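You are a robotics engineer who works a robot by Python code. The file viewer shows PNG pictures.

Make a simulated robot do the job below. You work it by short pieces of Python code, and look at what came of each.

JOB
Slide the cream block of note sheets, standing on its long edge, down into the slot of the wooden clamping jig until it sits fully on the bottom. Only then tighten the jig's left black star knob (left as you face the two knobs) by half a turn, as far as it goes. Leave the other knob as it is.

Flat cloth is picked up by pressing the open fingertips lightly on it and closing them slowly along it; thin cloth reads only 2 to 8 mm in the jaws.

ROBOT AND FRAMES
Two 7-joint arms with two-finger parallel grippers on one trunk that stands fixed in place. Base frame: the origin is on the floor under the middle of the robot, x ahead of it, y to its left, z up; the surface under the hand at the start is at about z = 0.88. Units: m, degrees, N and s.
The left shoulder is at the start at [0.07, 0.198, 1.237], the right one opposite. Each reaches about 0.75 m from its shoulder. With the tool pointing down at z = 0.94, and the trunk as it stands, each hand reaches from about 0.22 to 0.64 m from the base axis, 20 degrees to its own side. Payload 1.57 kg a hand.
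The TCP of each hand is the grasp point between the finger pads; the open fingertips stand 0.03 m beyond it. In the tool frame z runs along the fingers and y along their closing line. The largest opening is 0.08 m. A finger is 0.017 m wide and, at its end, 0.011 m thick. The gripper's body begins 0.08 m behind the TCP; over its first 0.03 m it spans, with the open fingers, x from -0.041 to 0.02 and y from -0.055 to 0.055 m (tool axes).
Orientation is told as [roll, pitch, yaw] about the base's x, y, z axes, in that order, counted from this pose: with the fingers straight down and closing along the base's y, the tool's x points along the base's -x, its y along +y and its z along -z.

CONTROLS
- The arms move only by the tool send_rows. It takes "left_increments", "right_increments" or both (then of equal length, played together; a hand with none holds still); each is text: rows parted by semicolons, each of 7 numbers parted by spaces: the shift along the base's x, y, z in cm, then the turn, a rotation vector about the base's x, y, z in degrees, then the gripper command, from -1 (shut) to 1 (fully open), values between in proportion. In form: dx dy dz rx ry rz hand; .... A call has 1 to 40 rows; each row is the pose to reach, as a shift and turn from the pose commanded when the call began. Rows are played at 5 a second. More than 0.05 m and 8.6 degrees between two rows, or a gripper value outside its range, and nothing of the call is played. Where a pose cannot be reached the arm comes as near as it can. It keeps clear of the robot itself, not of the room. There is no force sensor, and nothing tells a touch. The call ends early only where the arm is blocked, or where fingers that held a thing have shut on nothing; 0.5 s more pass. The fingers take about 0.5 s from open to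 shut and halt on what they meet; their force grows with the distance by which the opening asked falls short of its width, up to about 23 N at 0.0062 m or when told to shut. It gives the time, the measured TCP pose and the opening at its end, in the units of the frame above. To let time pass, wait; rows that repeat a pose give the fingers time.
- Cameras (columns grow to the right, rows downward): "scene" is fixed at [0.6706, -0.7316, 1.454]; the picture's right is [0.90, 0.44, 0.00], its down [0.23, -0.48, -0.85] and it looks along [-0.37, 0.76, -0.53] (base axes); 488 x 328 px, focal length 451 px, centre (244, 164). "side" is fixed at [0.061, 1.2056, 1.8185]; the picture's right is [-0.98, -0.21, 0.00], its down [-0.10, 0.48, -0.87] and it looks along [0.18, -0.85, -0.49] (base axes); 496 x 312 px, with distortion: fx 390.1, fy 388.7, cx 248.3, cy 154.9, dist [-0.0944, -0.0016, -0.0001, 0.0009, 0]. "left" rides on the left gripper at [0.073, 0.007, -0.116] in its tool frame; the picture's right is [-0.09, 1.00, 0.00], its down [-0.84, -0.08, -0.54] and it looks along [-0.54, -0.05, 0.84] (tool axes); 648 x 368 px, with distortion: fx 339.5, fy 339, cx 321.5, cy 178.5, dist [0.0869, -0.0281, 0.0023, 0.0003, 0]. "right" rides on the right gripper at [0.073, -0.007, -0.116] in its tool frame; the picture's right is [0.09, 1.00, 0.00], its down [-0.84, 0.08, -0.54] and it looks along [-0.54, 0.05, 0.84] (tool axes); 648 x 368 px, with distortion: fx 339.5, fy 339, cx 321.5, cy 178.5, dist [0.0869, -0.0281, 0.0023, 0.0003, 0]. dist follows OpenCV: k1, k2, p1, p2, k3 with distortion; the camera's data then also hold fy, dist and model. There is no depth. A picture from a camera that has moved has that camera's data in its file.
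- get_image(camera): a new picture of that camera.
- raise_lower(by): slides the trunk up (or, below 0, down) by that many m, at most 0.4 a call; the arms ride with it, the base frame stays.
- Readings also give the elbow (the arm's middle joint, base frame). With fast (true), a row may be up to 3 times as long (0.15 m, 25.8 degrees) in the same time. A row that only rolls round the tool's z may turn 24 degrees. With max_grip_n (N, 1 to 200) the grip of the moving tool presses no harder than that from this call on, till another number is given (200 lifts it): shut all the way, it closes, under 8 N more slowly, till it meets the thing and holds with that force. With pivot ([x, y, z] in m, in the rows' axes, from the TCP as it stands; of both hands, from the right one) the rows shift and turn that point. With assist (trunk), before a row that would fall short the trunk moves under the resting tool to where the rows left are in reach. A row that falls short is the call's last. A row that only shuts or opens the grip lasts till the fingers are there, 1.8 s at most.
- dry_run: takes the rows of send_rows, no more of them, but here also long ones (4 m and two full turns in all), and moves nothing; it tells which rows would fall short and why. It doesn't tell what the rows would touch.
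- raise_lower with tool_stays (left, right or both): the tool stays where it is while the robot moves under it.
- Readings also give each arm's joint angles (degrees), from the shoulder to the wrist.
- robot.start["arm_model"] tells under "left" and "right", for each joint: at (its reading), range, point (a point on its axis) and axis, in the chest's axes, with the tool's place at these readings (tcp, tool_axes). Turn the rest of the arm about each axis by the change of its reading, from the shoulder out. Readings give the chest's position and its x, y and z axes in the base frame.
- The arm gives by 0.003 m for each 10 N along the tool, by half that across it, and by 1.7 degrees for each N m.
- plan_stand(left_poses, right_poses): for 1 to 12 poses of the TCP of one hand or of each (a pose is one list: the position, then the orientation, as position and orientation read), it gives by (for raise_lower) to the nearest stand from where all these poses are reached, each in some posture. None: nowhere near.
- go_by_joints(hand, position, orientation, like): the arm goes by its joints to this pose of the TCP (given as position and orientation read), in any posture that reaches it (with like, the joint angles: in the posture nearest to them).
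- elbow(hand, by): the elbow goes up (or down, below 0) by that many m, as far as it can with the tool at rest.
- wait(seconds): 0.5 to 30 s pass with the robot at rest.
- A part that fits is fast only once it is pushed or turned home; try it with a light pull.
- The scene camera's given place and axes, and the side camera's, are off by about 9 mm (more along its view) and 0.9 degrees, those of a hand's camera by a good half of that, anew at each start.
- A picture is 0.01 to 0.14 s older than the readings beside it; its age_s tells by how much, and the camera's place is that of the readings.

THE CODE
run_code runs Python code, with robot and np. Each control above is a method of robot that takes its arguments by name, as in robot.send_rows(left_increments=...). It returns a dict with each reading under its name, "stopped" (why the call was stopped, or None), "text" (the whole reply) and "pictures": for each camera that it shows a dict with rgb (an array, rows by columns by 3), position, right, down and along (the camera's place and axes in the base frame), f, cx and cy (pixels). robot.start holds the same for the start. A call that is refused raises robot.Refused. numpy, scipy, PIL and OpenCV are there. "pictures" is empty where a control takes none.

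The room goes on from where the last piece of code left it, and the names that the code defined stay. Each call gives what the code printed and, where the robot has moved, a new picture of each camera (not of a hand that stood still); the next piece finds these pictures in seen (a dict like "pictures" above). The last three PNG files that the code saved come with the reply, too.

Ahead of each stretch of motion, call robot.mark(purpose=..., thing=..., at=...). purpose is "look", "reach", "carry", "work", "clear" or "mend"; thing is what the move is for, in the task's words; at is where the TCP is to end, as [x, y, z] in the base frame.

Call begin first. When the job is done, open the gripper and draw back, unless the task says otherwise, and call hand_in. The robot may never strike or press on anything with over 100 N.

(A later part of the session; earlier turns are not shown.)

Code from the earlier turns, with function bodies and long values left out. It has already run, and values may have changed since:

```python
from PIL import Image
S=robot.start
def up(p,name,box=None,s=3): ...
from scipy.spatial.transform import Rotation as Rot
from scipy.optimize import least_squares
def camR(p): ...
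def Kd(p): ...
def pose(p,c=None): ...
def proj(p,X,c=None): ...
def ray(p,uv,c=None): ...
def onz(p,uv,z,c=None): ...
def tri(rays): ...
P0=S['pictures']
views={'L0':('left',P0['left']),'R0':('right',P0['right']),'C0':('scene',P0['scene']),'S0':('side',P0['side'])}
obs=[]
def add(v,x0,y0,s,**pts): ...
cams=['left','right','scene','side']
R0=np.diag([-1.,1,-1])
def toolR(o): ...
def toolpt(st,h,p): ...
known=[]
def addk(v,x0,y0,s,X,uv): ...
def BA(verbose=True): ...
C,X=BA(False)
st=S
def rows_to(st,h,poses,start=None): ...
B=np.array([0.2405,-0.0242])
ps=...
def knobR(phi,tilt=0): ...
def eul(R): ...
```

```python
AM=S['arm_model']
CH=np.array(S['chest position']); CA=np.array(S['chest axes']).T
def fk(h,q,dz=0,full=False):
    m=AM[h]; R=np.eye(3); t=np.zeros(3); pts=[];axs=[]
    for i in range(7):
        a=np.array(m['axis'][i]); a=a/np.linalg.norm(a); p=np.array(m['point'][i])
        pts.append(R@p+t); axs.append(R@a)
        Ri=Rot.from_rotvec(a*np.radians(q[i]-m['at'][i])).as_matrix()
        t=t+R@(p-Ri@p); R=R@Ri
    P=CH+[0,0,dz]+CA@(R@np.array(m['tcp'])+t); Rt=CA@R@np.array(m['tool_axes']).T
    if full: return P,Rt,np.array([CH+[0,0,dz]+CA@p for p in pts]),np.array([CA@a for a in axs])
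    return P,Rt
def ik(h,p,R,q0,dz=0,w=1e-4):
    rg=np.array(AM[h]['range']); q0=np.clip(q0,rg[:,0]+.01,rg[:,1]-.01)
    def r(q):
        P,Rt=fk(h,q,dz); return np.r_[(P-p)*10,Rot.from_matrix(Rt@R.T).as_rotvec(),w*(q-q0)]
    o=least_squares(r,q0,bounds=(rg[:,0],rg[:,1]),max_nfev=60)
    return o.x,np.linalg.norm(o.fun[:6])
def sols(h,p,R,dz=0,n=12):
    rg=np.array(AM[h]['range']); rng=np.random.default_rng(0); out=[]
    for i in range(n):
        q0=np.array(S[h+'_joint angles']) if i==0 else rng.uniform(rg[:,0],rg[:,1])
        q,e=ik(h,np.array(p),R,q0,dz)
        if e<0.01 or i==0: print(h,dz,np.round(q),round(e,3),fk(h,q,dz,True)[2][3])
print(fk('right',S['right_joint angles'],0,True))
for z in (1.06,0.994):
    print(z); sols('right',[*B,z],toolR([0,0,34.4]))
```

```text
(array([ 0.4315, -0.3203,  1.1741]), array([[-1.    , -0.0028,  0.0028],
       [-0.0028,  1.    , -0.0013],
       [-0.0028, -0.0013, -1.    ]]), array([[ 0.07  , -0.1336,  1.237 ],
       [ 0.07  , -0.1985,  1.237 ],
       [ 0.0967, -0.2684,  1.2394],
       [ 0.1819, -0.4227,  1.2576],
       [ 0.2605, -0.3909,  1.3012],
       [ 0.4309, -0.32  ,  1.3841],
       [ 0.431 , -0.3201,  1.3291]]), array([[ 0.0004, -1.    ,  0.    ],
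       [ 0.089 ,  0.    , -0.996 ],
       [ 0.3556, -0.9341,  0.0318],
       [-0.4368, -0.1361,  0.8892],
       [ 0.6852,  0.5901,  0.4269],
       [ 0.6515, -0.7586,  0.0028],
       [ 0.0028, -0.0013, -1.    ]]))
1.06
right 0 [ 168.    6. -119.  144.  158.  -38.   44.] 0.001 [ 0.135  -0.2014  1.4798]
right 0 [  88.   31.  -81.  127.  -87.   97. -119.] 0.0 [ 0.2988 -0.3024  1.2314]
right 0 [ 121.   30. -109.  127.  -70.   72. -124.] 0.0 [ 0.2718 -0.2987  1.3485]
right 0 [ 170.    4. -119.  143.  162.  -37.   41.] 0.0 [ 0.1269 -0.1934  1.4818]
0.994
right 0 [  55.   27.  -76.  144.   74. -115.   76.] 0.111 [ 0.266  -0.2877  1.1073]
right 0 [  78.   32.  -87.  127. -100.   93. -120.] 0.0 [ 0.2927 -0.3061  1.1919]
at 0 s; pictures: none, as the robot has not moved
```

```python
def gR(yaw,tilt): return toolR([0,tilt,yaw])
for tilt in (10,15,20,25):
    R=gR(34.4,tilt); z=R[:,2]
    G=np.array([*B,0.974])-0.02*z
    R2=gR(90,tilt); G2=np.array([0.5617,-0.1995,0.994])-0.02*R2[:,2]
    ps=[(G+[0,0,.06],R,1),(G,R,1),(G+[0,0,.05],R,1),([0.38,-0.17,1.12],gR(65,tilt),1),(G2+[0,0,.1],R2,1),(G2,R2,1)]
    print(tilt,z,robot.dry_run(right_increments=rows_to(st,'right',ps))['text'])
    q=np.array(S['right_joint angles'])
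    for p,Rr,g in ps:
        q,e=ik('right',np.array(p),Rr,q,w=1e-3); print(np.round(q),round(e,3),fk('right',q,0,True)[2][3])
for dz in (0,-0.1):
  for tilt in (0,15):
    for f in (-90,0,90):
        print('knob',dz,tilt,f); sols('right',[0.458,-0.14,0.94],knobR(f,tilt),dz,n=4)
```

```text
10 [-0.1433 -0.0981 -0.9848] every row is in reach
[  86.   29.  -79.  141.  105. -100.   79.] 0.004 [ 0.3014 -0.2962  1.2269]
[ 81.  30. -90. 141.  91. -95.  77.] 0.001 [ 0.2977 -0.2981  1.1992]
[ 86.  29. -81. 141. 103. -99.  79.] 0.001 [ 0.301  -0.2966  1.2232]
[  91.   52.  -72.  126.  104. -115.   11.] 0.005 [ 0.2434 -0.3801  1.2488]
[  96.   29.  -84.   73.   85. -106.  -47.] 0.01 [ 0.3006 -0.295   1.2636]
[ 86.  30. -89.  75.  80. -96. -46.] 0.001 [ 0.2996 -0.2998  1.2222]
15 [-0.2136 -0.1462 -0.9659] every row is in reach
[  86.   27.  -80.  136.  109. -102.   77.] 0.004 [ 0.3053 -0.2865  1.2275]
[ 81.  27. -90. 136.  96. -97.  75.] 0.001 [ 0.3021 -0.2878  1.2002]
[  86.   27.  -82.  136.  107. -101.   77.] 0.001 [ 0.305  -0.2868  1.224 ]
[  98.   49.  -80.  123.  106. -115.   12.] 0.005 [ 0.2507 -0.3704  1.2685]
[ 100.   27.  -92.   72.   87. -105.  -46.] 0.01 [ 0.3027 -0.2851  1.2766]
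[ 90.  27. -97.  74.  82. -95. -43.] 0.001 [ 0.3048 -0.2884  1.2351]
20 [-0.2822 -0.1932 -0.9397] every row is in reach
[  86.   24.  -80.  131.  113. -104.   76.] 0.003 [ 0.3088 -0.2765  1.2269]
[ 81.  25. -90. 131. 101. -99.  74.] 0.001 [ 0.3059 -0.277   1.1999]
[  86.   24.  -82.  131.  111. -103.   76.] 0.001 [ 0.3086 -0.2766  1.2235]
[ 105.   46.  -88.  120.  109. -115.   12.] 0.005 [ 0.2575 -0.3583  1.2871]
[ 103.   24.  -99.   71.   88. -104.  -45.] 0.01 [ 0.3047 -0.2729  1.288 ]
[  94.   24. -104.   73.   84.  -94.  -42.] 0.001 [ 0.3095 -0.2744  1.2459]
25 [-0.3487 -0.2388 -0.9063] right hand would fall short: row 5, 6 (row 5: the arm would meet the other arm; short by 0.112 m and 16.0 degrees; another posture of the arm reaches the last pose; with assist the robot looks for a place from which the rows are in reach)
[  86.   22.  -81.  126.  116. -106.   75.] 0.003 [ 0.3118 -0.2662  1.2253]
[  81.   22.  -90.  126.  105. -101.   72.] 0.001 [ 0.3091 -0.266   1.1984]
[  86.   22.  -83.  126.  114. -105.   74.] 0.001 [ 0.3117 -0.2661  1.222 ]
[ 110.   42.  -95.  118.  112. -115.   12.] 0.005 [ 0.2635 -0.3441  1.3044]
[ 106.   20. -106.   70.   90. -104.  -44.] 0.01 [ 0.3065 -0.2589  1.2972]
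[  96.   20. -110.   71.   86.  -94.  -40.] 0.001 [ 0.3136 -0.258   1.2543]
knob 0 0 -90
right 0 [-30.  -5.  -8. 109. -90.  -5. 172.] 0.202 [-0.0307 -0.1738  1.0079]
right 0 [  75.   37. -132.  119.  144.   99.   35.] 0.0 [ 0.271  -0.3309  1.1643]
right 0 [ 166.  147.  144.   99.  -97.  -43. -148.] 0.0 [ 0.0402 -0.321   1.0194]
right 0 [  -6.   40.  -47.   99.  -88.  -51. -148.] 0.001 [ 0.0672 -0.3429  1.0312]
knob 0 0 0
right 0 [  73.   37. -147.  104.  -40.  -97.  -35.] 0.0 [ 0.2628 -0.3355  1.1518]
knob 0 0 90
right 0 [  71.   38. -146.  104.  -41.  -96.   54.] 0.0 [ 0.2595 -0.3385  1.1492]
knob 0 15 -90
right 0 [-25.  -1. -21. 105. -90. -34. 172.] 0.23 [-0.0106 -0.1824  0.9994]
right 0 [  66.   31. -119.  113.  151.  110.   28.] 0.0 [ 0.2714 -0.3077  1.1334]
right 0 [ -19.   11.  -26.   95. -106.  -46. -157.] 0.0 [ 0.0147 -0.2324  0.9941]
knob 0 15 0
right 0 [  81.   43. -147.  117.  -31.  -85.  -42.] 0.0 [ 0.2557 -0.3592  1.1832]
right 0 [-22.  21. -27. 111. -68. -32. -99.] 0.0 [ 0.002  -0.2749  1.0073]
knob 0 15 90
right 0 [  74.   48. -145.  101.  -61.  -80.   60.] 0.0 [ 0.2367 -0.3723  1.1649]
right 0 [-28.  -9.  -2. 102. -52.  21. -49.] 0.0 [-0.0228 -0.1597  1.0065]
right 0 [ -31.   -9.    1.  124.   75.  -21. -172.] 0.001 [-0.0318 -0.1601  1.0103]
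knob -0.1 0 -90
right -0.1 [-30.   1. -14. 121. -88. -13. 172.] 0.009 [-0.0306 -0.1976  0.9065]
right -0.1 [  73.   58. -111.  140.  146.   88.   15.] 0.0 [ 0.2153 -0.3964  1.0829]
right -0.1 [  11.   56.  -64.  122.  -64.  -64. -164.] 0.001 [ 0.1129 -0.3903  0.9802]
knob -0.1 0 0
right -0.1 [  88.   48. -147.  125.  -40.  -94.  -47.] 0.0 [ 0.2468 -0.3748  1.1078]
right -0.1 [ -34.  -20.  -11.  121.  -71.    2. -133.] 0.0 [-0.0368 -0.106   0.929 ]
knob -0.1 0 90
right -0.1 [  84.   51. -142.  124.  -43.  -92.   41.] 0.0 [ 0.2367 -0.3822  1.0964]
right -0.1 [-34. -21. -16. 124. -45.  -3. -71.] 0.0 [-0.0379 -0.1032  0.9308]
knob -0.1 15 -90
right -0.1 [-22.   5. -27. 116. -89. -41. 172.] 0.024 [ 0.0002 -0.2068  0.8956]
right -0.1 [ 29.  48. -68. 136. 134.  92.  -8.] 0.0 [ 0.1696 -0.3665  0.9787]
right -0.1 [  17.   42.  -70.  116.  -61.  -83. -172.] 0.0 [ 0.1373 -0.3477  0.9461]
knob -0.1 15 0
right -0.1 [  96.   55. -146.  135.  -26.  -83.  -55.] 0.0 [ 0.228  -0.394   1.1313]
right -0.1 [ -19.   20.  -30.  132.  -45.  -47. -128.] 0.001 [ 0.0145 -0.2693  0.9022]
knob -0.1 15 90
right -0.1 [  73.   69. -127.  122.  -64.  -63.   44.] 0.0 [ 0.1699 -0.4243  1.0897]
right -0.1 [-29.  14. -12. 122. -60.  -2. -24.] 0.0 [-0.0248 -0.2529  0.9105]
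at 0 s; pictures: scene, side
```

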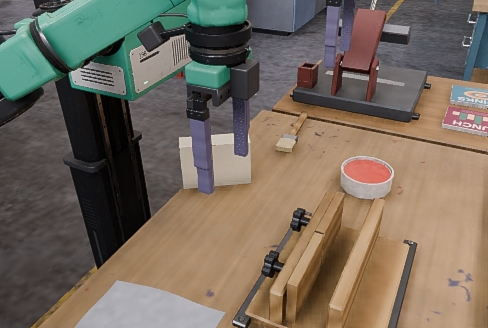

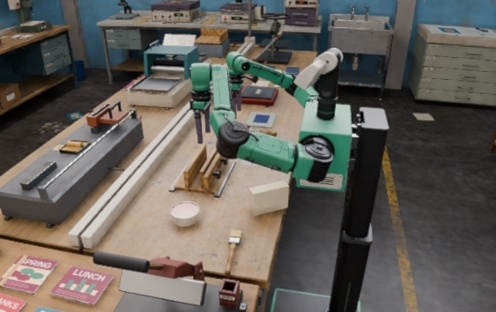

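```python
from scipy.spatial.transform import Slerp
from scipy.interpolate import PchipInterpolator
def cur(st,h): return np.array(st[h+'_position']),toolR(st[h+'_orientation'])
cmd={'right':(*cur(S,'right'),1.0)}
def path(h,wps,vmax=0.035,wmax=7,nmin=3):
    p0,Rs,g0=cmd[h]
    Ps=np.array([p0]+[w[0] for w in wps],float); Rr=Rot.from_matrix([Rs]+[w[1] for w in wps]); Gs=[g0]+[w[2] for w in wps]
    d=[max(np.linalg.norm(Ps[i+1]-Ps[i])/vmax,np.degrees((Rr[i+1]*Rr[i].inv()).magnitude())/wmax,1e-3) for i in range(len(wps))]
    s=np.r_[0,np.cumsum(d)]
    n=max(nmin,int(np.ceil(s[-1]+2)))
    v=np.minimum(1,np.minimum(np.arange(1,n+1),np.arange(n,0,-1))/3.); u=np.minimum(np.cumsum(v)/v.sum()*s[-1],s[-1])
    P=PchipInterpolator(s,Ps)(u); Rm=Slerp(s,Rr)(u).as_matrix(); G=np.interp(u,s,Gs)
    return list(zip(P,Rm,G))
def play(h,ps,dry=False,**kw):
    global st
    txt=rows_to(st,h,ps,cmd[h])
    if dry:
        r=robot.dry_run(**{h+'_increments':txt}); print(len(ps),r['text']); return r
    st=robot.send_rows(**{h+'_increments':txt},**kw); print(st['text'])
    cmd[h]=ps[-1] if not st['stopped'] else (*cur(st,h),ps[-1][2])
    return st
R=gR(34.4,10); G=np.array([*B,0.974])-0.02*R[:,2]
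ps=path('right',[(G+[0.02,-0.04,.075],gR(31,9),1),(G+[0,0,.05],R,1)])
r=play('right',ps,dry=True)
if 'every row' in r['text']:
    robot.mark(purpose='reach',thing='cream block of note sheets',at=[float(v) for v in G])
    play('right',ps)
```

```text
13 every row is in reach
clock: 3.9
left_position: [0.4754, 0.0091, 1.2175]
left_orientation: [0.1, 0.2, 0.1]
left_grip_width: 0.0798
left_joint angles: [102.9, 11.9, -69.1, 79.1, 98.9, -115.2, 71.6]
left_elbow: [0.3112, 0.224, 1.302]
right_position: [0.2422, -0.0221, 1.0455]
right_orientation: [0.1, 9.9, 34.5]
right_grip_width: 0.0802
right_joint angles: [112.6, 27.7, -98.2, 141.5, 114.4, -78.7, 74.0]
right_elbow: [0.2882, -0.2916, 1.323]
right joints allow a turn about the tool's z of: [130.0, -250.0]
trunk travel left (down, up): [-0.811, 0.129]
chest position: [0.0041, 0.0002, 1.2381]
chest axes: [[1.0, 0.0, -0.0026], [0.0, 1.0, 0.0001], [0.0026, -0.0001, 1.0]]
at 4 s; pictures: scene, right, side
```

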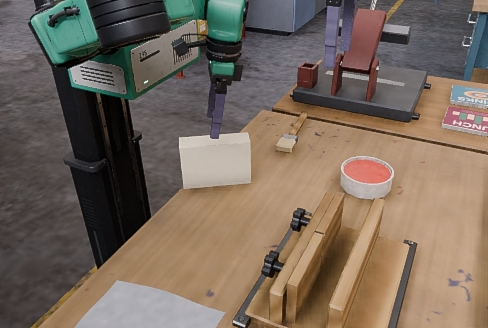

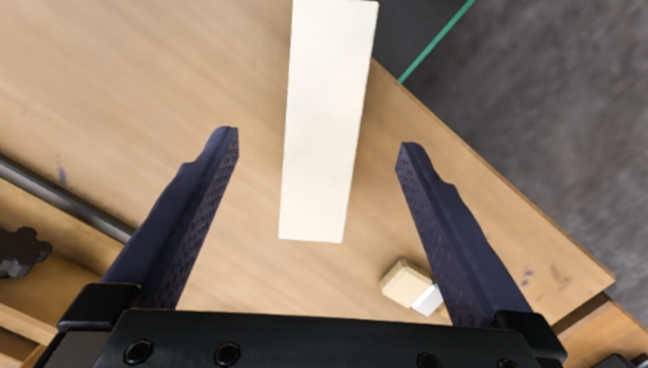

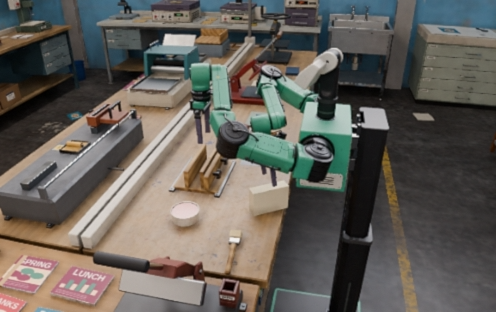

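```python
P1=dict(seen); st1=st
up(P1['right'],'a.png',(240,0,420,260),4)
up(P1['scene'],'b.png',(150,0,290,200),6)
up(P1['right'],'c.png',(0,190,120,310),8)
for uv in [(278.5,238.5),(342,243),(379,2),(293,0)]: print(onz(P1['right'],uv,0.984,C['right']))
```

```text
[0.3105 0.0009 0.984 ]
[0.2868 0.0362 0.984 ]
[ 0.167  -0.0436  0.984 ]
[ 0.1938 -0.0772  0.984 ]
at 4 s; pictures: a.png, b.png, c.png
```

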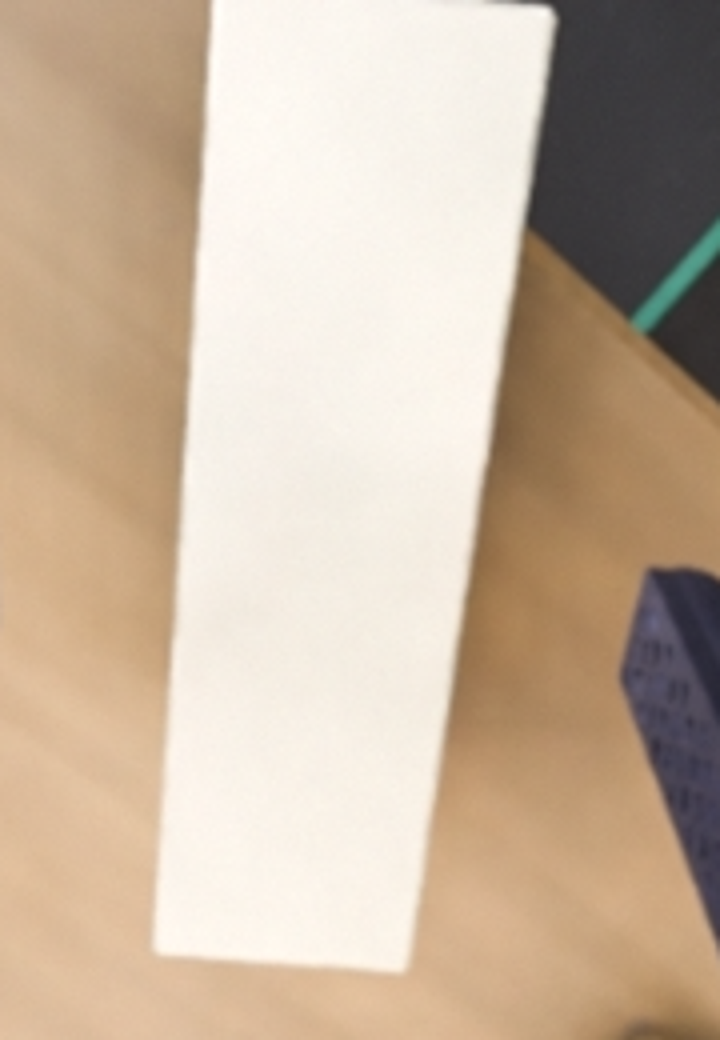

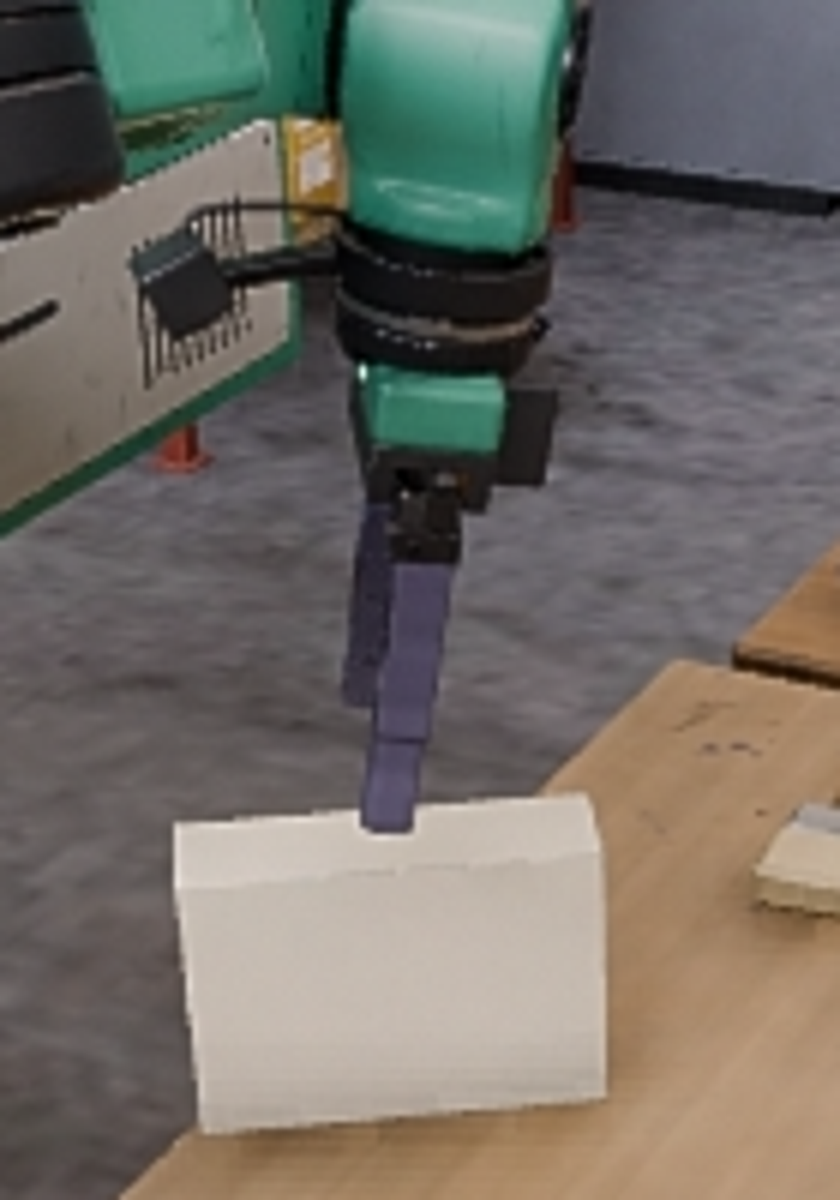

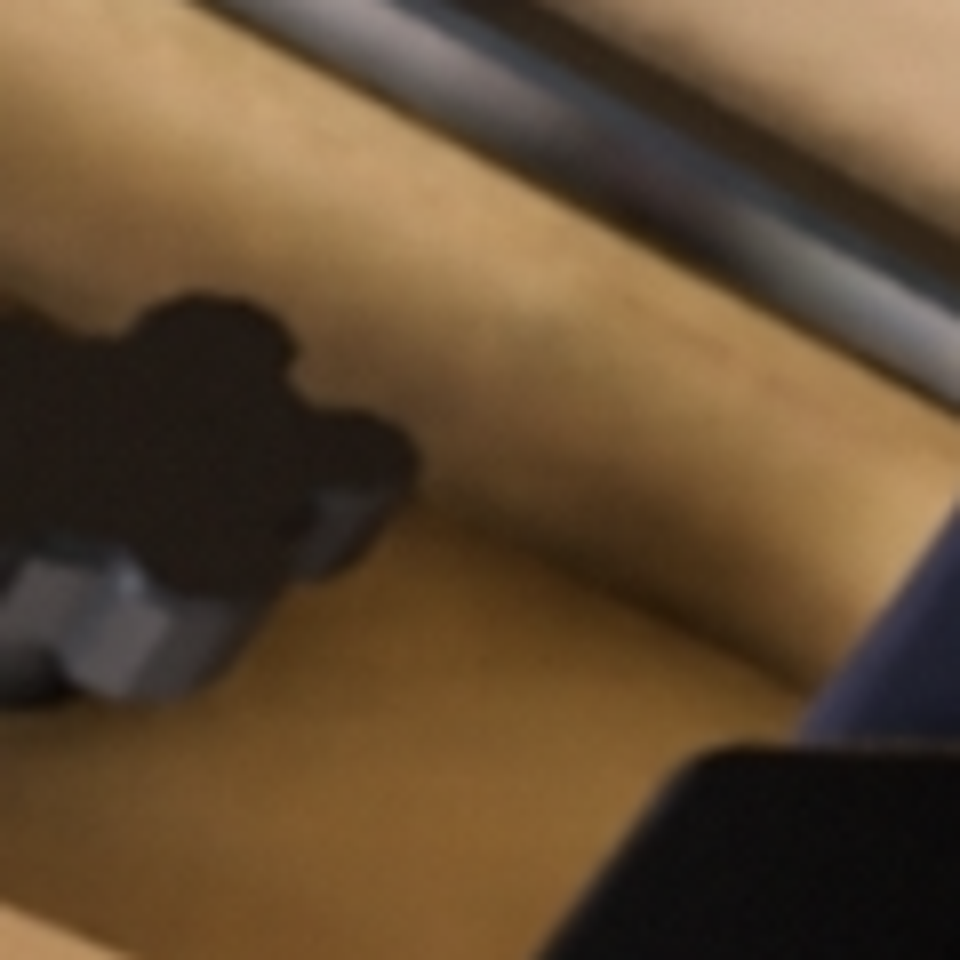

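```python
views['R1']=('right',P1['right']); views['C1']=('scene',P1['scene'])
add('R1',240,0,4,k_pm=(154,953),k_pp=(408,973),k_mp=(557,5))
obs[:]=[o for o in obs if not(o[0]=='C0' and (o[1].startswith('k_') or o[1]=='sFL'))]
add('C1',150,0,6,k_mp=(174,824),k_mm=(177,890),k_pm=(603,853),k_pp=(586,794))
addk('C1',150,0,6,toolpt(st1,'right',[0.0085,.04,.03]),(343,704))
addk('C1',150,0,6,toolpt(st1,'right',[0,-.047,.03]),(387,831))
C,X=BA(False)
for c in cams: print(c,C[c][:3]*1000,np.degrees(C[c][3:]))
for k in ['k_mm','k_mp','k_pm','k_pp','knL','gb','bLf','bRf','pLb','pRb','wR','uL']: print(k,X[k],[(v,np.round(proj(views[v][1],X[k],C[views[v][0]])[0]-uv,1).tolist()) for v,kk,uv in obs if kk==k])
Bc=np.mean([X[k] for k in ['k_mm','k_mp','k_pm','k_pp']],0); print(Bc)
for zt in (0.982,0.985):
    a,b,c,d=[onz(P1['right'],uv,zt,C['right']) for uv in [(278.5,238.3),(342,243.2),(379.2,1.3),(293.3,0)]]
    print(np.degrees(np.arctan2(*(a-d)[1::-1])),np.degrees(np.arctan2(*(b-c)[1::-1])),np.linalg.norm(a-b),np.linalg.norm(b-c),(a+c)/2)
```

```text
left [-2.4974  0.0834 16.4588] [-0.1539 -0.3     0.6553]
right [ 0.5197 -2.7775 -7.7207] [0.1931 0.5331 0.0971]
scene [0.2673 1.7284 5.2251] [-0.6805 -0.92    0.4539]
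side [ 1.0768  1.5184 -2.9752] [0.2985 0.2092 0.2112]
k_mm [ 0.1907 -0.0812  0.9821] [('S0', [0.1, -0.0]), ('C1', [0.0, 0.0])]
k_mp [ 0.1665 -0.0438  0.9838] [('S0', [0.1, 0.5]), ('R1', [-0.1, -0.1]), ('C1', [0.7, -0.3])]
k_pm [0.3113 0.0014 0.9822] [('S0', [0.1, -0.2]), ('R1', [0.0, 0.1]), ('C1', [-0.2, 0.3])]
k_pp [0.2872 0.0366 0.9835] [('S0', [-0.1, 0.5]), ('R1', [-0.1, 0.1]), ('C1', [-0.3, -0.1])]
knL [ 0.4731 -0.1396  0.9409] [('L0', [0.0, 0.0]), ('R0', [-0.4, -0.2]), ('C0', [0.5, -0.8]), ('S0', [0.4, 0.5])]
gb [ 0.5363 -0.1998  0.9782] [('L0', [0.1, 0.1]), ('C0', [-0.2, 0.0])]
bLf [ 0.5861 -0.0714  0.9763] [('L0', [0.1, 0.4]), ('R0', [-0.3, -0.4]), ('C0', [-0.2, -0.6]), ('S0', [-0.0, 0.2])]
bRf [ 0.5858 -0.3264  0.9757] [('L0', [-0.2, -0.7]), ('R0', [-0.0, 0.2]), ('C0', [0.6, -0.0])]
pLb [ 0.5369 -0.0834  0.9774] [('L0', [-0.3, -0.1]), ('R0', [0.4, 0.2]), ('C0', [0.1, 0.7]), ('S0', [-0.2, 0.1])]
pRb [ 0.5376 -0.3162  0.9768] [('L0', [-0.2, -0.1]), ('R0', [0.2, -0.1]), ('C0', [0.4, 0.1])]
wR [ 0.5852 -0.3244  0.9008] [('L0', [-0.0, 0.1]), ('R0', [0.0, -0.1])]
uL [ 0.5002 -0.0729  0.9017] [('L0', [0.0, -0.4]), ('R0', [-0.1, 0.4])]
[ 0.2389 -0.0217  0.9829]
33.751124681779444 33.641362520279046 0.04299566746908874 0.14597449868551715 [ 0.2388 -0.0211  0.982 ]
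33.75112468177942 33.64136252027905 0.042337000108412445 0.14373825853773098 [ 0.2382 -0.0217  0.985 ]
at 4 s; pictures: none, as the robot has not moved
```

```python
B=np.array([0.2388,-0.0213])
R=gR(33.7,10); G=np.array([*B,0.9735])-0.0203*R[:,2]
robot.mark(purpose='reach',thing='cream block of note sheets',at=[float(v) for v in G])
ps=path('right',[(G,R,0.6)],nmin=5)+[(G,R,-1)]
play('right',ps)
```

```text
clock: 6.2
left_position: [0.4755, 0.0087, 1.2176]
left_orientation: [0.1, 0.2, 0.1]
left_grip_width: 0.0798
left_joint angles: [102.9, 11.9, -69.1, 79.2, 98.9, -115.2, 71.7]
left_elbow: [0.3135, 0.2243, 1.3048]
right_position: [0.2408, -0.0187, 0.9949]
right_orientation: [0.0, 10.1, 33.7]
right_grip_width: 0.0438
right_joint angles: [107.4, 24.3, -107.1, 141.0, 103.0, -73.9, 76.9]
right_elbow: [0.3009, -0.2747, 1.3008]
right joints allow a turn about the tool's z of: [130.0, -250.0]
trunk travel left (down, up): [-0.811, 0.129]
chest position: [0.0043, -0.0002, 1.2381]
chest axes: [[1.0, 0.0, -0.0027], [0.0, 1.0, 0.0004], [0.0027, -0.0004, 1.0]]
at 6 s; pictures: scene, right, side
```

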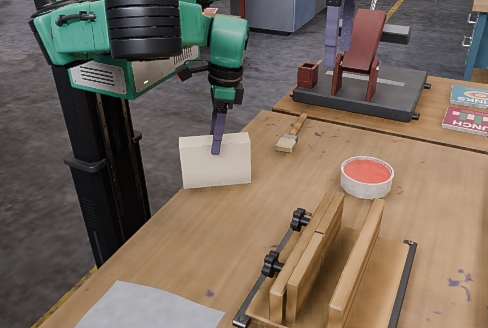

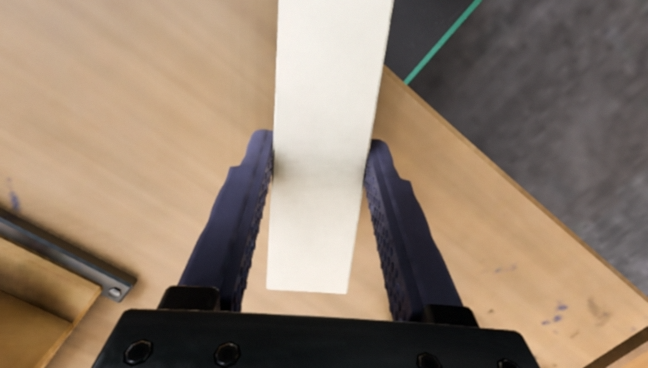

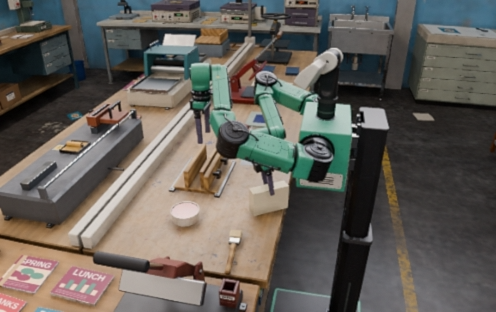

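```python
P2=dict(seen); st2=st
R2=gR(90.1,10); off=-0.0203*R2[:,2]
T=np.array([0.5615,-0.1995,0])+[off[0],off[1],0]
ps=path('right',[(G+[0.012,-0.01,0.055],R,-1),([0.33,-0.12,1.118],gR(55,10),-1),([0.47,-0.188,1.128],gR(83,10),-1),(T+[0,0,1.110],R2,-1)],vmax=0.028,wmax=6)
r=play('right',ps,dry=True)
if 'every row' in r['text']:
    robot.mark(purpose='carry',thing='cream block of note sheets',at=[float(T[0]),float(T[1]),1.014])
    play('right',ps)
```

```text
18 every row is in reach
clock: 10.9
left_position: [0.4773, 0.0075, 1.2186]
left_orientation: [0.1, 0.3, 0.1]
left_grip_width: 0.0798
left_joint angles: [103.0, 12.0, -68.9, 79.4, 99.1, -115.3, 71.9]
left_elbow: [0.3111, 0.2239, 1.3029]
right_position: [0.561, -0.1966, 1.1111]
right_orientation: [-0.2, 10.1, 89.9]
right_grip_width: 0.0438
right_joint angles: [105.1, 29.8, -98.3, 75.3, 95.3, -99.4, -46.0]
right_elbow: [0.2924, -0.297, 1.29]
right joints allow a turn about the tool's z of: [220.0, -120.0]
trunk travel left (down, up): [-0.811, 0.129]
chest position: [0.0041, -0.001, 1.2374]
chest axes: [[1.0, 0.0, -0.0041], [0.0, 1.0, 0.0008], [0.0041, -0.0008, 1.0]]
at 11 s; pictures: scene, right, side
```

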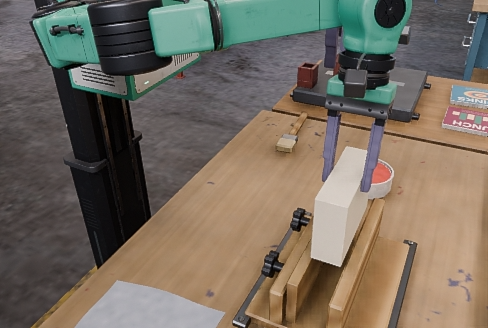

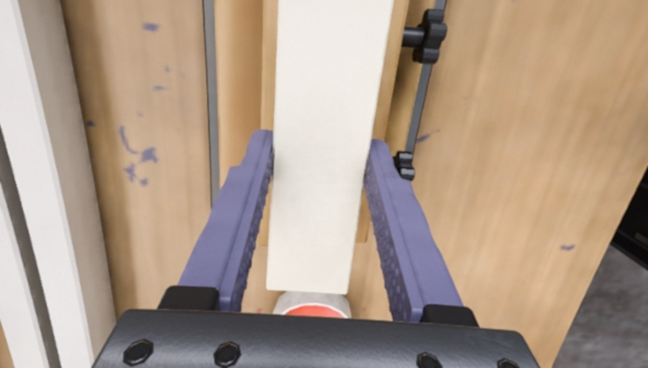

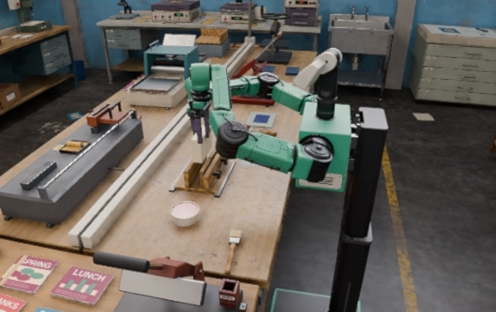

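```python
P3=dict(seen); st3=st
P3['left']=robot.get_image(camera='left')['pictures']['left']
from PIL import ImageDraw
def over(p,c,name,box,s,segs=(),pts=()):
    im=Image.fromarray(p['rgb'].astype(np.uint8)).crop(box); im=im.resize((im.width*s,im.height*s),Image.BICUBIC); d=ImageDraw.Draw(im)
    for a,b,col in segs:
        uv=(proj(p,np.linspace(a,b,8),c)-box[:2])*s; d.line([tuple(x) for x in uv],fill=col,width=1)
    for a,col in pts:
        u,v=(proj(p,a,c)[0]-box[:2])*s; d.ellipse([u-2,v-2,u+2,v+2],fill=col)
    im.save(name)
pg,Rg=cur(st2,'right')
u=np.array([np.cos(np.radians(33.7)),np.sin(np.radians(33.7)),0]); n=np.array([-u[1],u[0],0])
c0=np.array([*B,0]); c0=c0+n*((pg-c0)@n)
blk={(a,b,z):Rg.T@(c0+a*.0728*u+b*.022*n+[0,0,0.983 if z else 0.88]-pg) for a in(-1,1) for b in(-1,1) for z in(0,1)}
pc,Rc=cur(st,'right'); W={k:pc+Rc@v for k,v in blk.items()}
for k in W: print(k,W[k])
pts=[(v,'red') for v in W.values()]+[(X[k],'blue') for k in ['pLb','pRb','bLf','bRf','bLb','fLf','knL','knR']]
over(P3['scene'],C['scene'],'a.png',(260,130,410,328),6,pts=pts)
over(P3['left'],C['left'],'b.png',(0,0,320,280),4,pts=pts)
over(P3['right'],C['right'],'c.png',(190,0,470,300),4,pts=pts)
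```

```text
(-1, -1, 0) [ 0.5833 -0.2725  0.9963]
(-1, -1, 1) [ 0.583  -0.2725  1.0993]
(-1, 1, 0) [ 0.5393 -0.2725  0.9961]
(-1, 1, 1) [ 0.539  -0.2725  1.0991]
(1, -1, 0) [ 0.5835 -0.1269  0.9963]
(1, -1, 1) [ 0.5831 -0.1269  1.0993]
(1, 1, 0) [ 0.5395 -0.1269  0.9961]
(1, 1, 1) [ 0.5391 -0.1269  1.0991]
at 11 s; pictures: a.png, b.png, c.png
```

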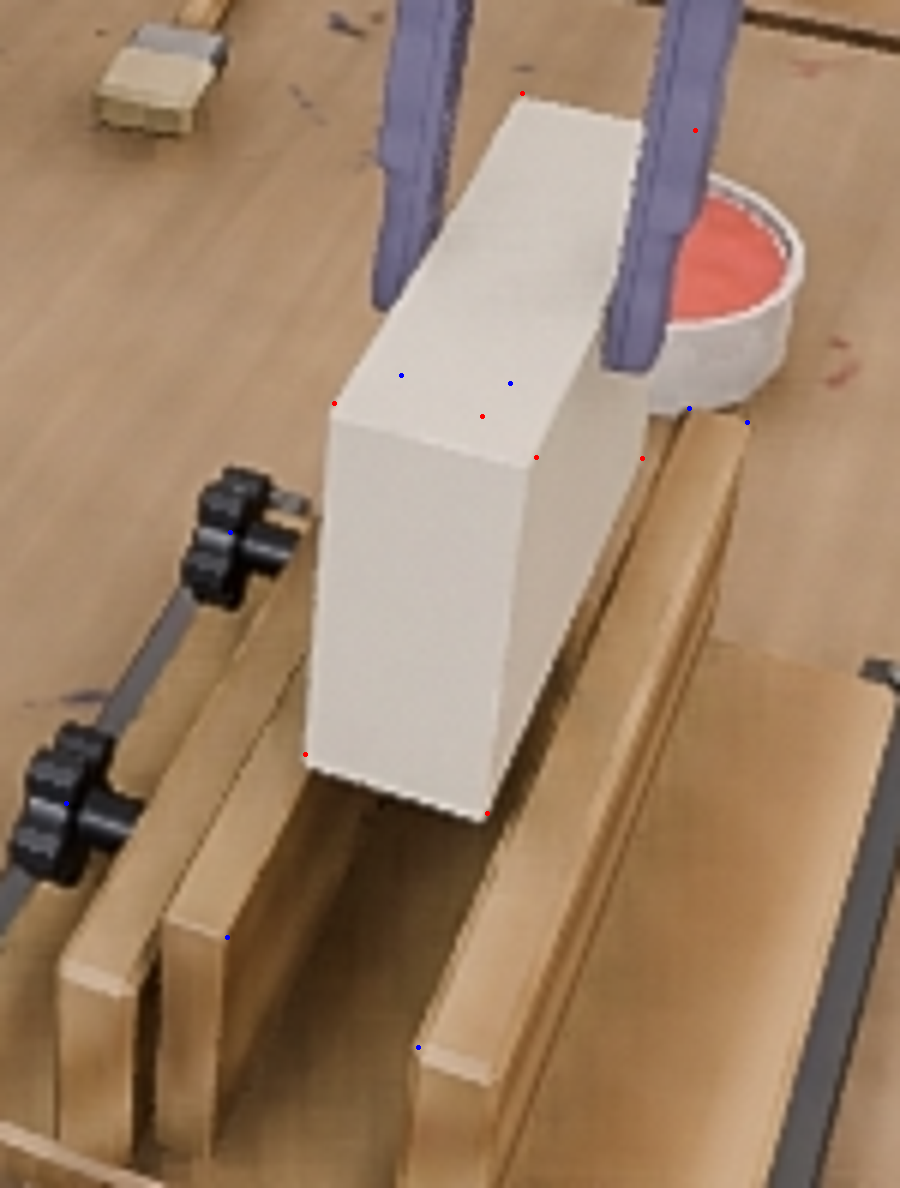

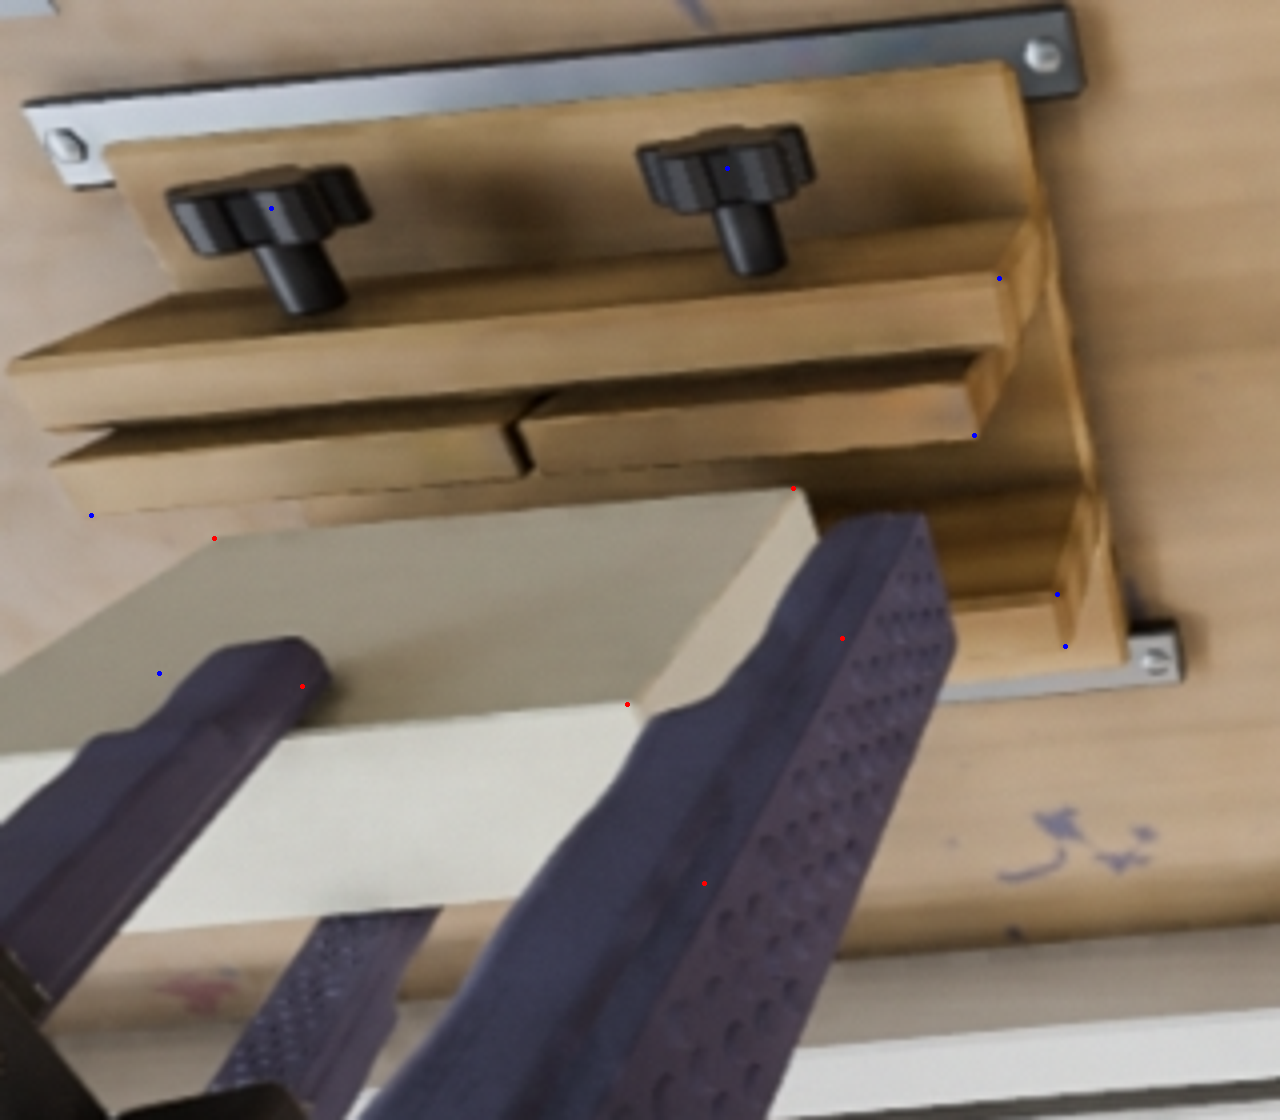

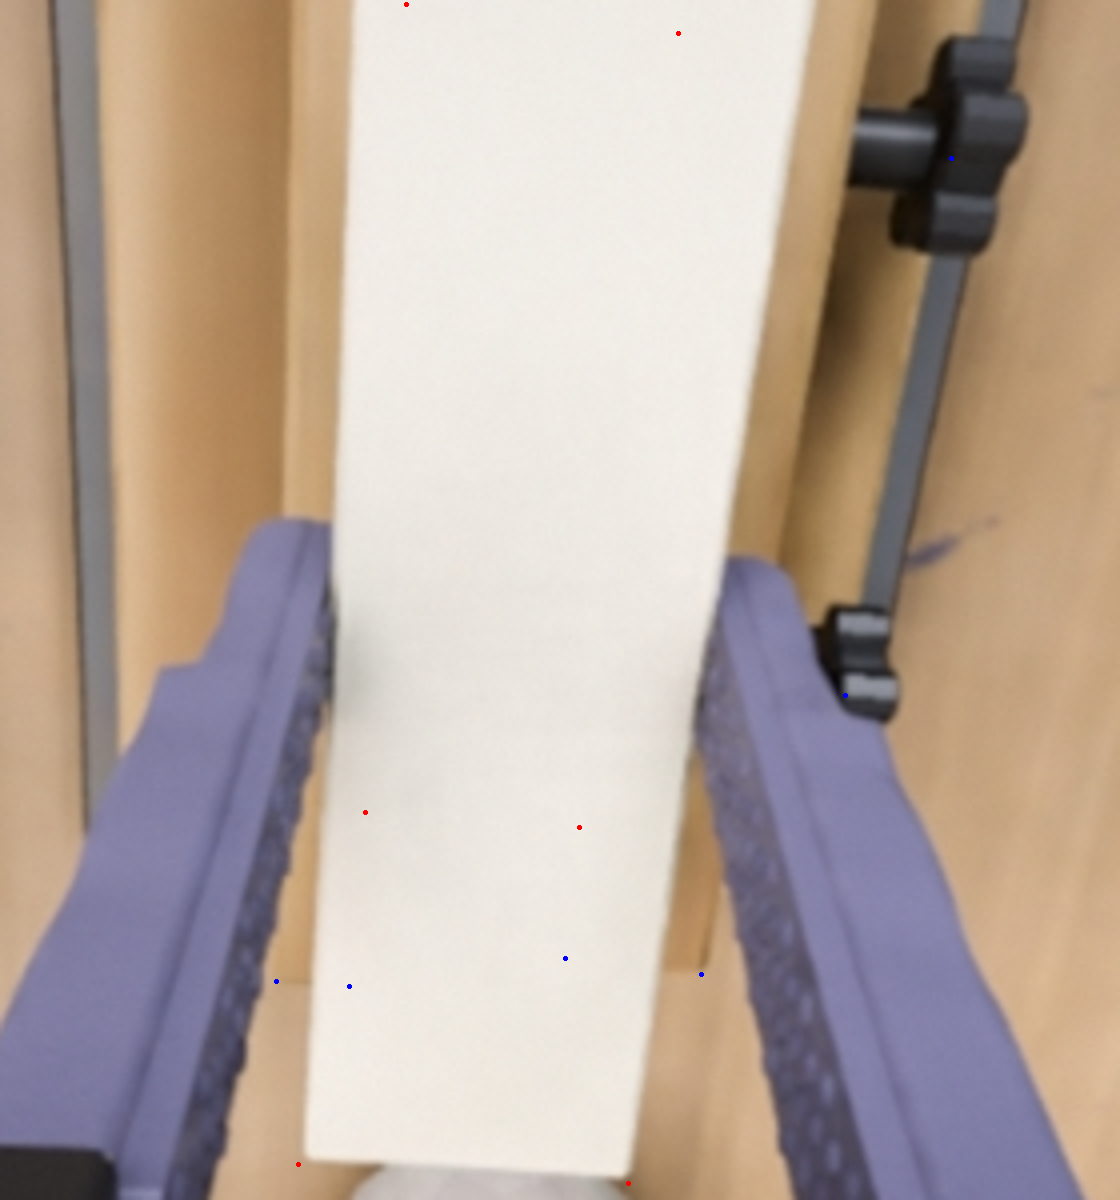

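```python
T=np.array([0.5613,T[1],0])
robot.mark(purpose='carry',thing='cream block of note sheets',at=[float(T[0]),float(T[1]),1.013])
play('right',path('right',[(T+[0,0,1.075],R2,-1)],vmax=0.01))
up(st['pictures']['scene'],'a.png',(260,130,410,328),5) if st['pictures'] else None
```

```text
clock: 12.4
left_position: [0.4772, 0.0074, 1.2186]
left_orientation: [0.1, 0.2, 0.1]
left_grip_width: 0.0798
left_joint angles: [103.0, 12.0, -68.9, 79.4, 99.1, -115.3, 71.9]
left_elbow: [0.3111, 0.2239, 1.3029]
right_position: [0.5607, -0.1965, 1.0762]
right_orientation: [-0.2, 10.1, 89.9]
right_grip_width: 0.0438
right_joint angles: [101.5, 30.8, -99.3, 77.1, 93.0, -95.9, -44.8]
right_elbow: [0.2937, -0.303, 1.2768]
right joints allow a turn about the tool's z of: [220.0, -120.0]
trunk travel left (down, up): [-0.811, 0.129]
chest position: [0.0041, -0.0011, 1.2374]
chest axes: [[1.0, 0.0, -0.0041], [0.0, 1.0, 0.0009], [0.0041, -0.0009, 1.0]]
at 12 s; pictures: scene, right, side
```

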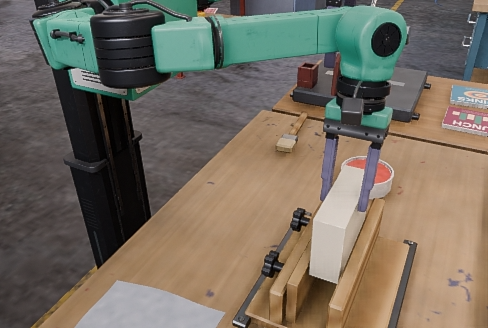

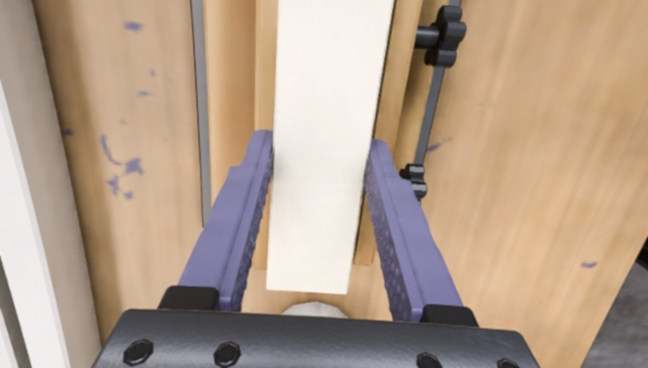

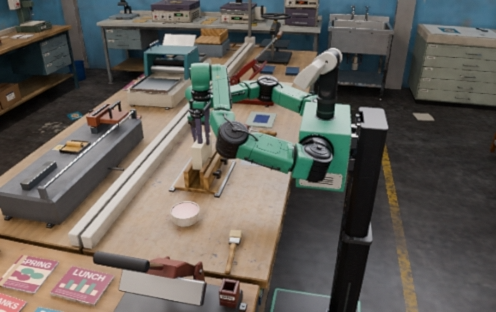

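```python
P4=dict(seen); st4=st
play('right',path('right',[(T+[0,0,1.012],R2,-1)],vmax=0.011));
```

```text
clock: 14.5
left_position: [0.477, 0.0074, 1.2188]
left_orientation: [0.1, 0.2, 0.1]
left_grip_width: 0.0798
left_joint angles: [103.1, 12.0, -68.9, 79.3, 99.1, -115.4, 71.9]
left_elbow: [0.3111, 0.2239, 1.3029]
right_position: [0.56, -0.1953, 1.0127]
right_orientation: [0.1, 10.0, 89.9]
right_grip_width: 0.0438
right_joint angles: [96.1, 30.9, -103.1, 78.1, 90.1, -88.6, -43.2]
right_elbow: [0.2995, -0.3029, 1.2557]
right joints allow a turn about the tool's z of: [210.0, -120.0]
trunk travel left (down, up): [-0.811, 0.129]
chest position: [0.0038, -0.0011, 1.237]
chest axes: [[1.0, 0.0, -0.0039], [0.0, 1.0, 0.0009], [0.0039, -0.0009, 1.0]]
at 14 s; pictures: scene, right, side
```

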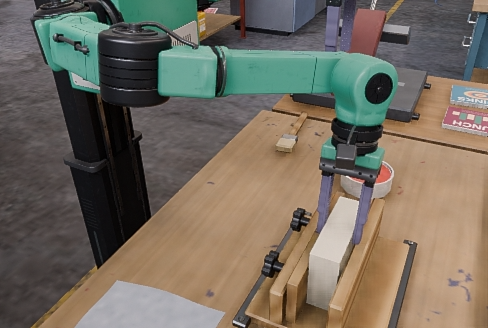

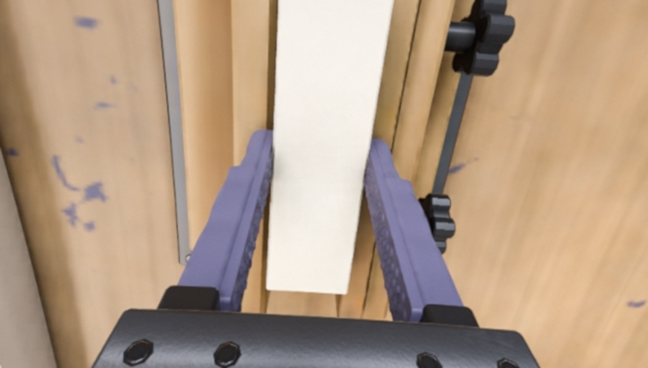

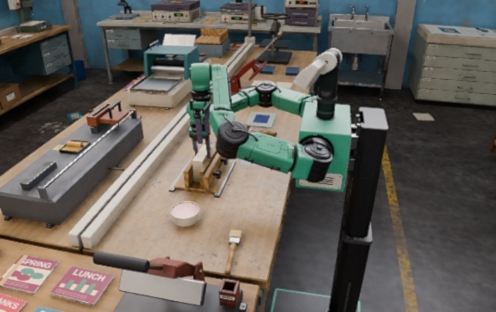

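```python
P5=dict(seen); st5=st
P5['left']=robot.get_image(camera='left')['pictures']['left']
pc,Rc=cur(st,'right'); W={k:pc+Rc@v for k,v in blk.items()}
print(W[(-1,1,0)])
pts=[(v,'red') for v in W.values()]
over(P5['scene'],C['scene'],'a.png',(275,185,395,328),8,pts=pts)
over(P5['left'],C['left'],'b.png',(100,20,320,200),6,pts=pts)
over(P5['side'],C['side'],'c.png',(160,130,240,205),12,pts=pts)
```

```text
[ 0.5376 -0.271   0.8977]
at 14 s; pictures: a.png, b.png, c.png
```

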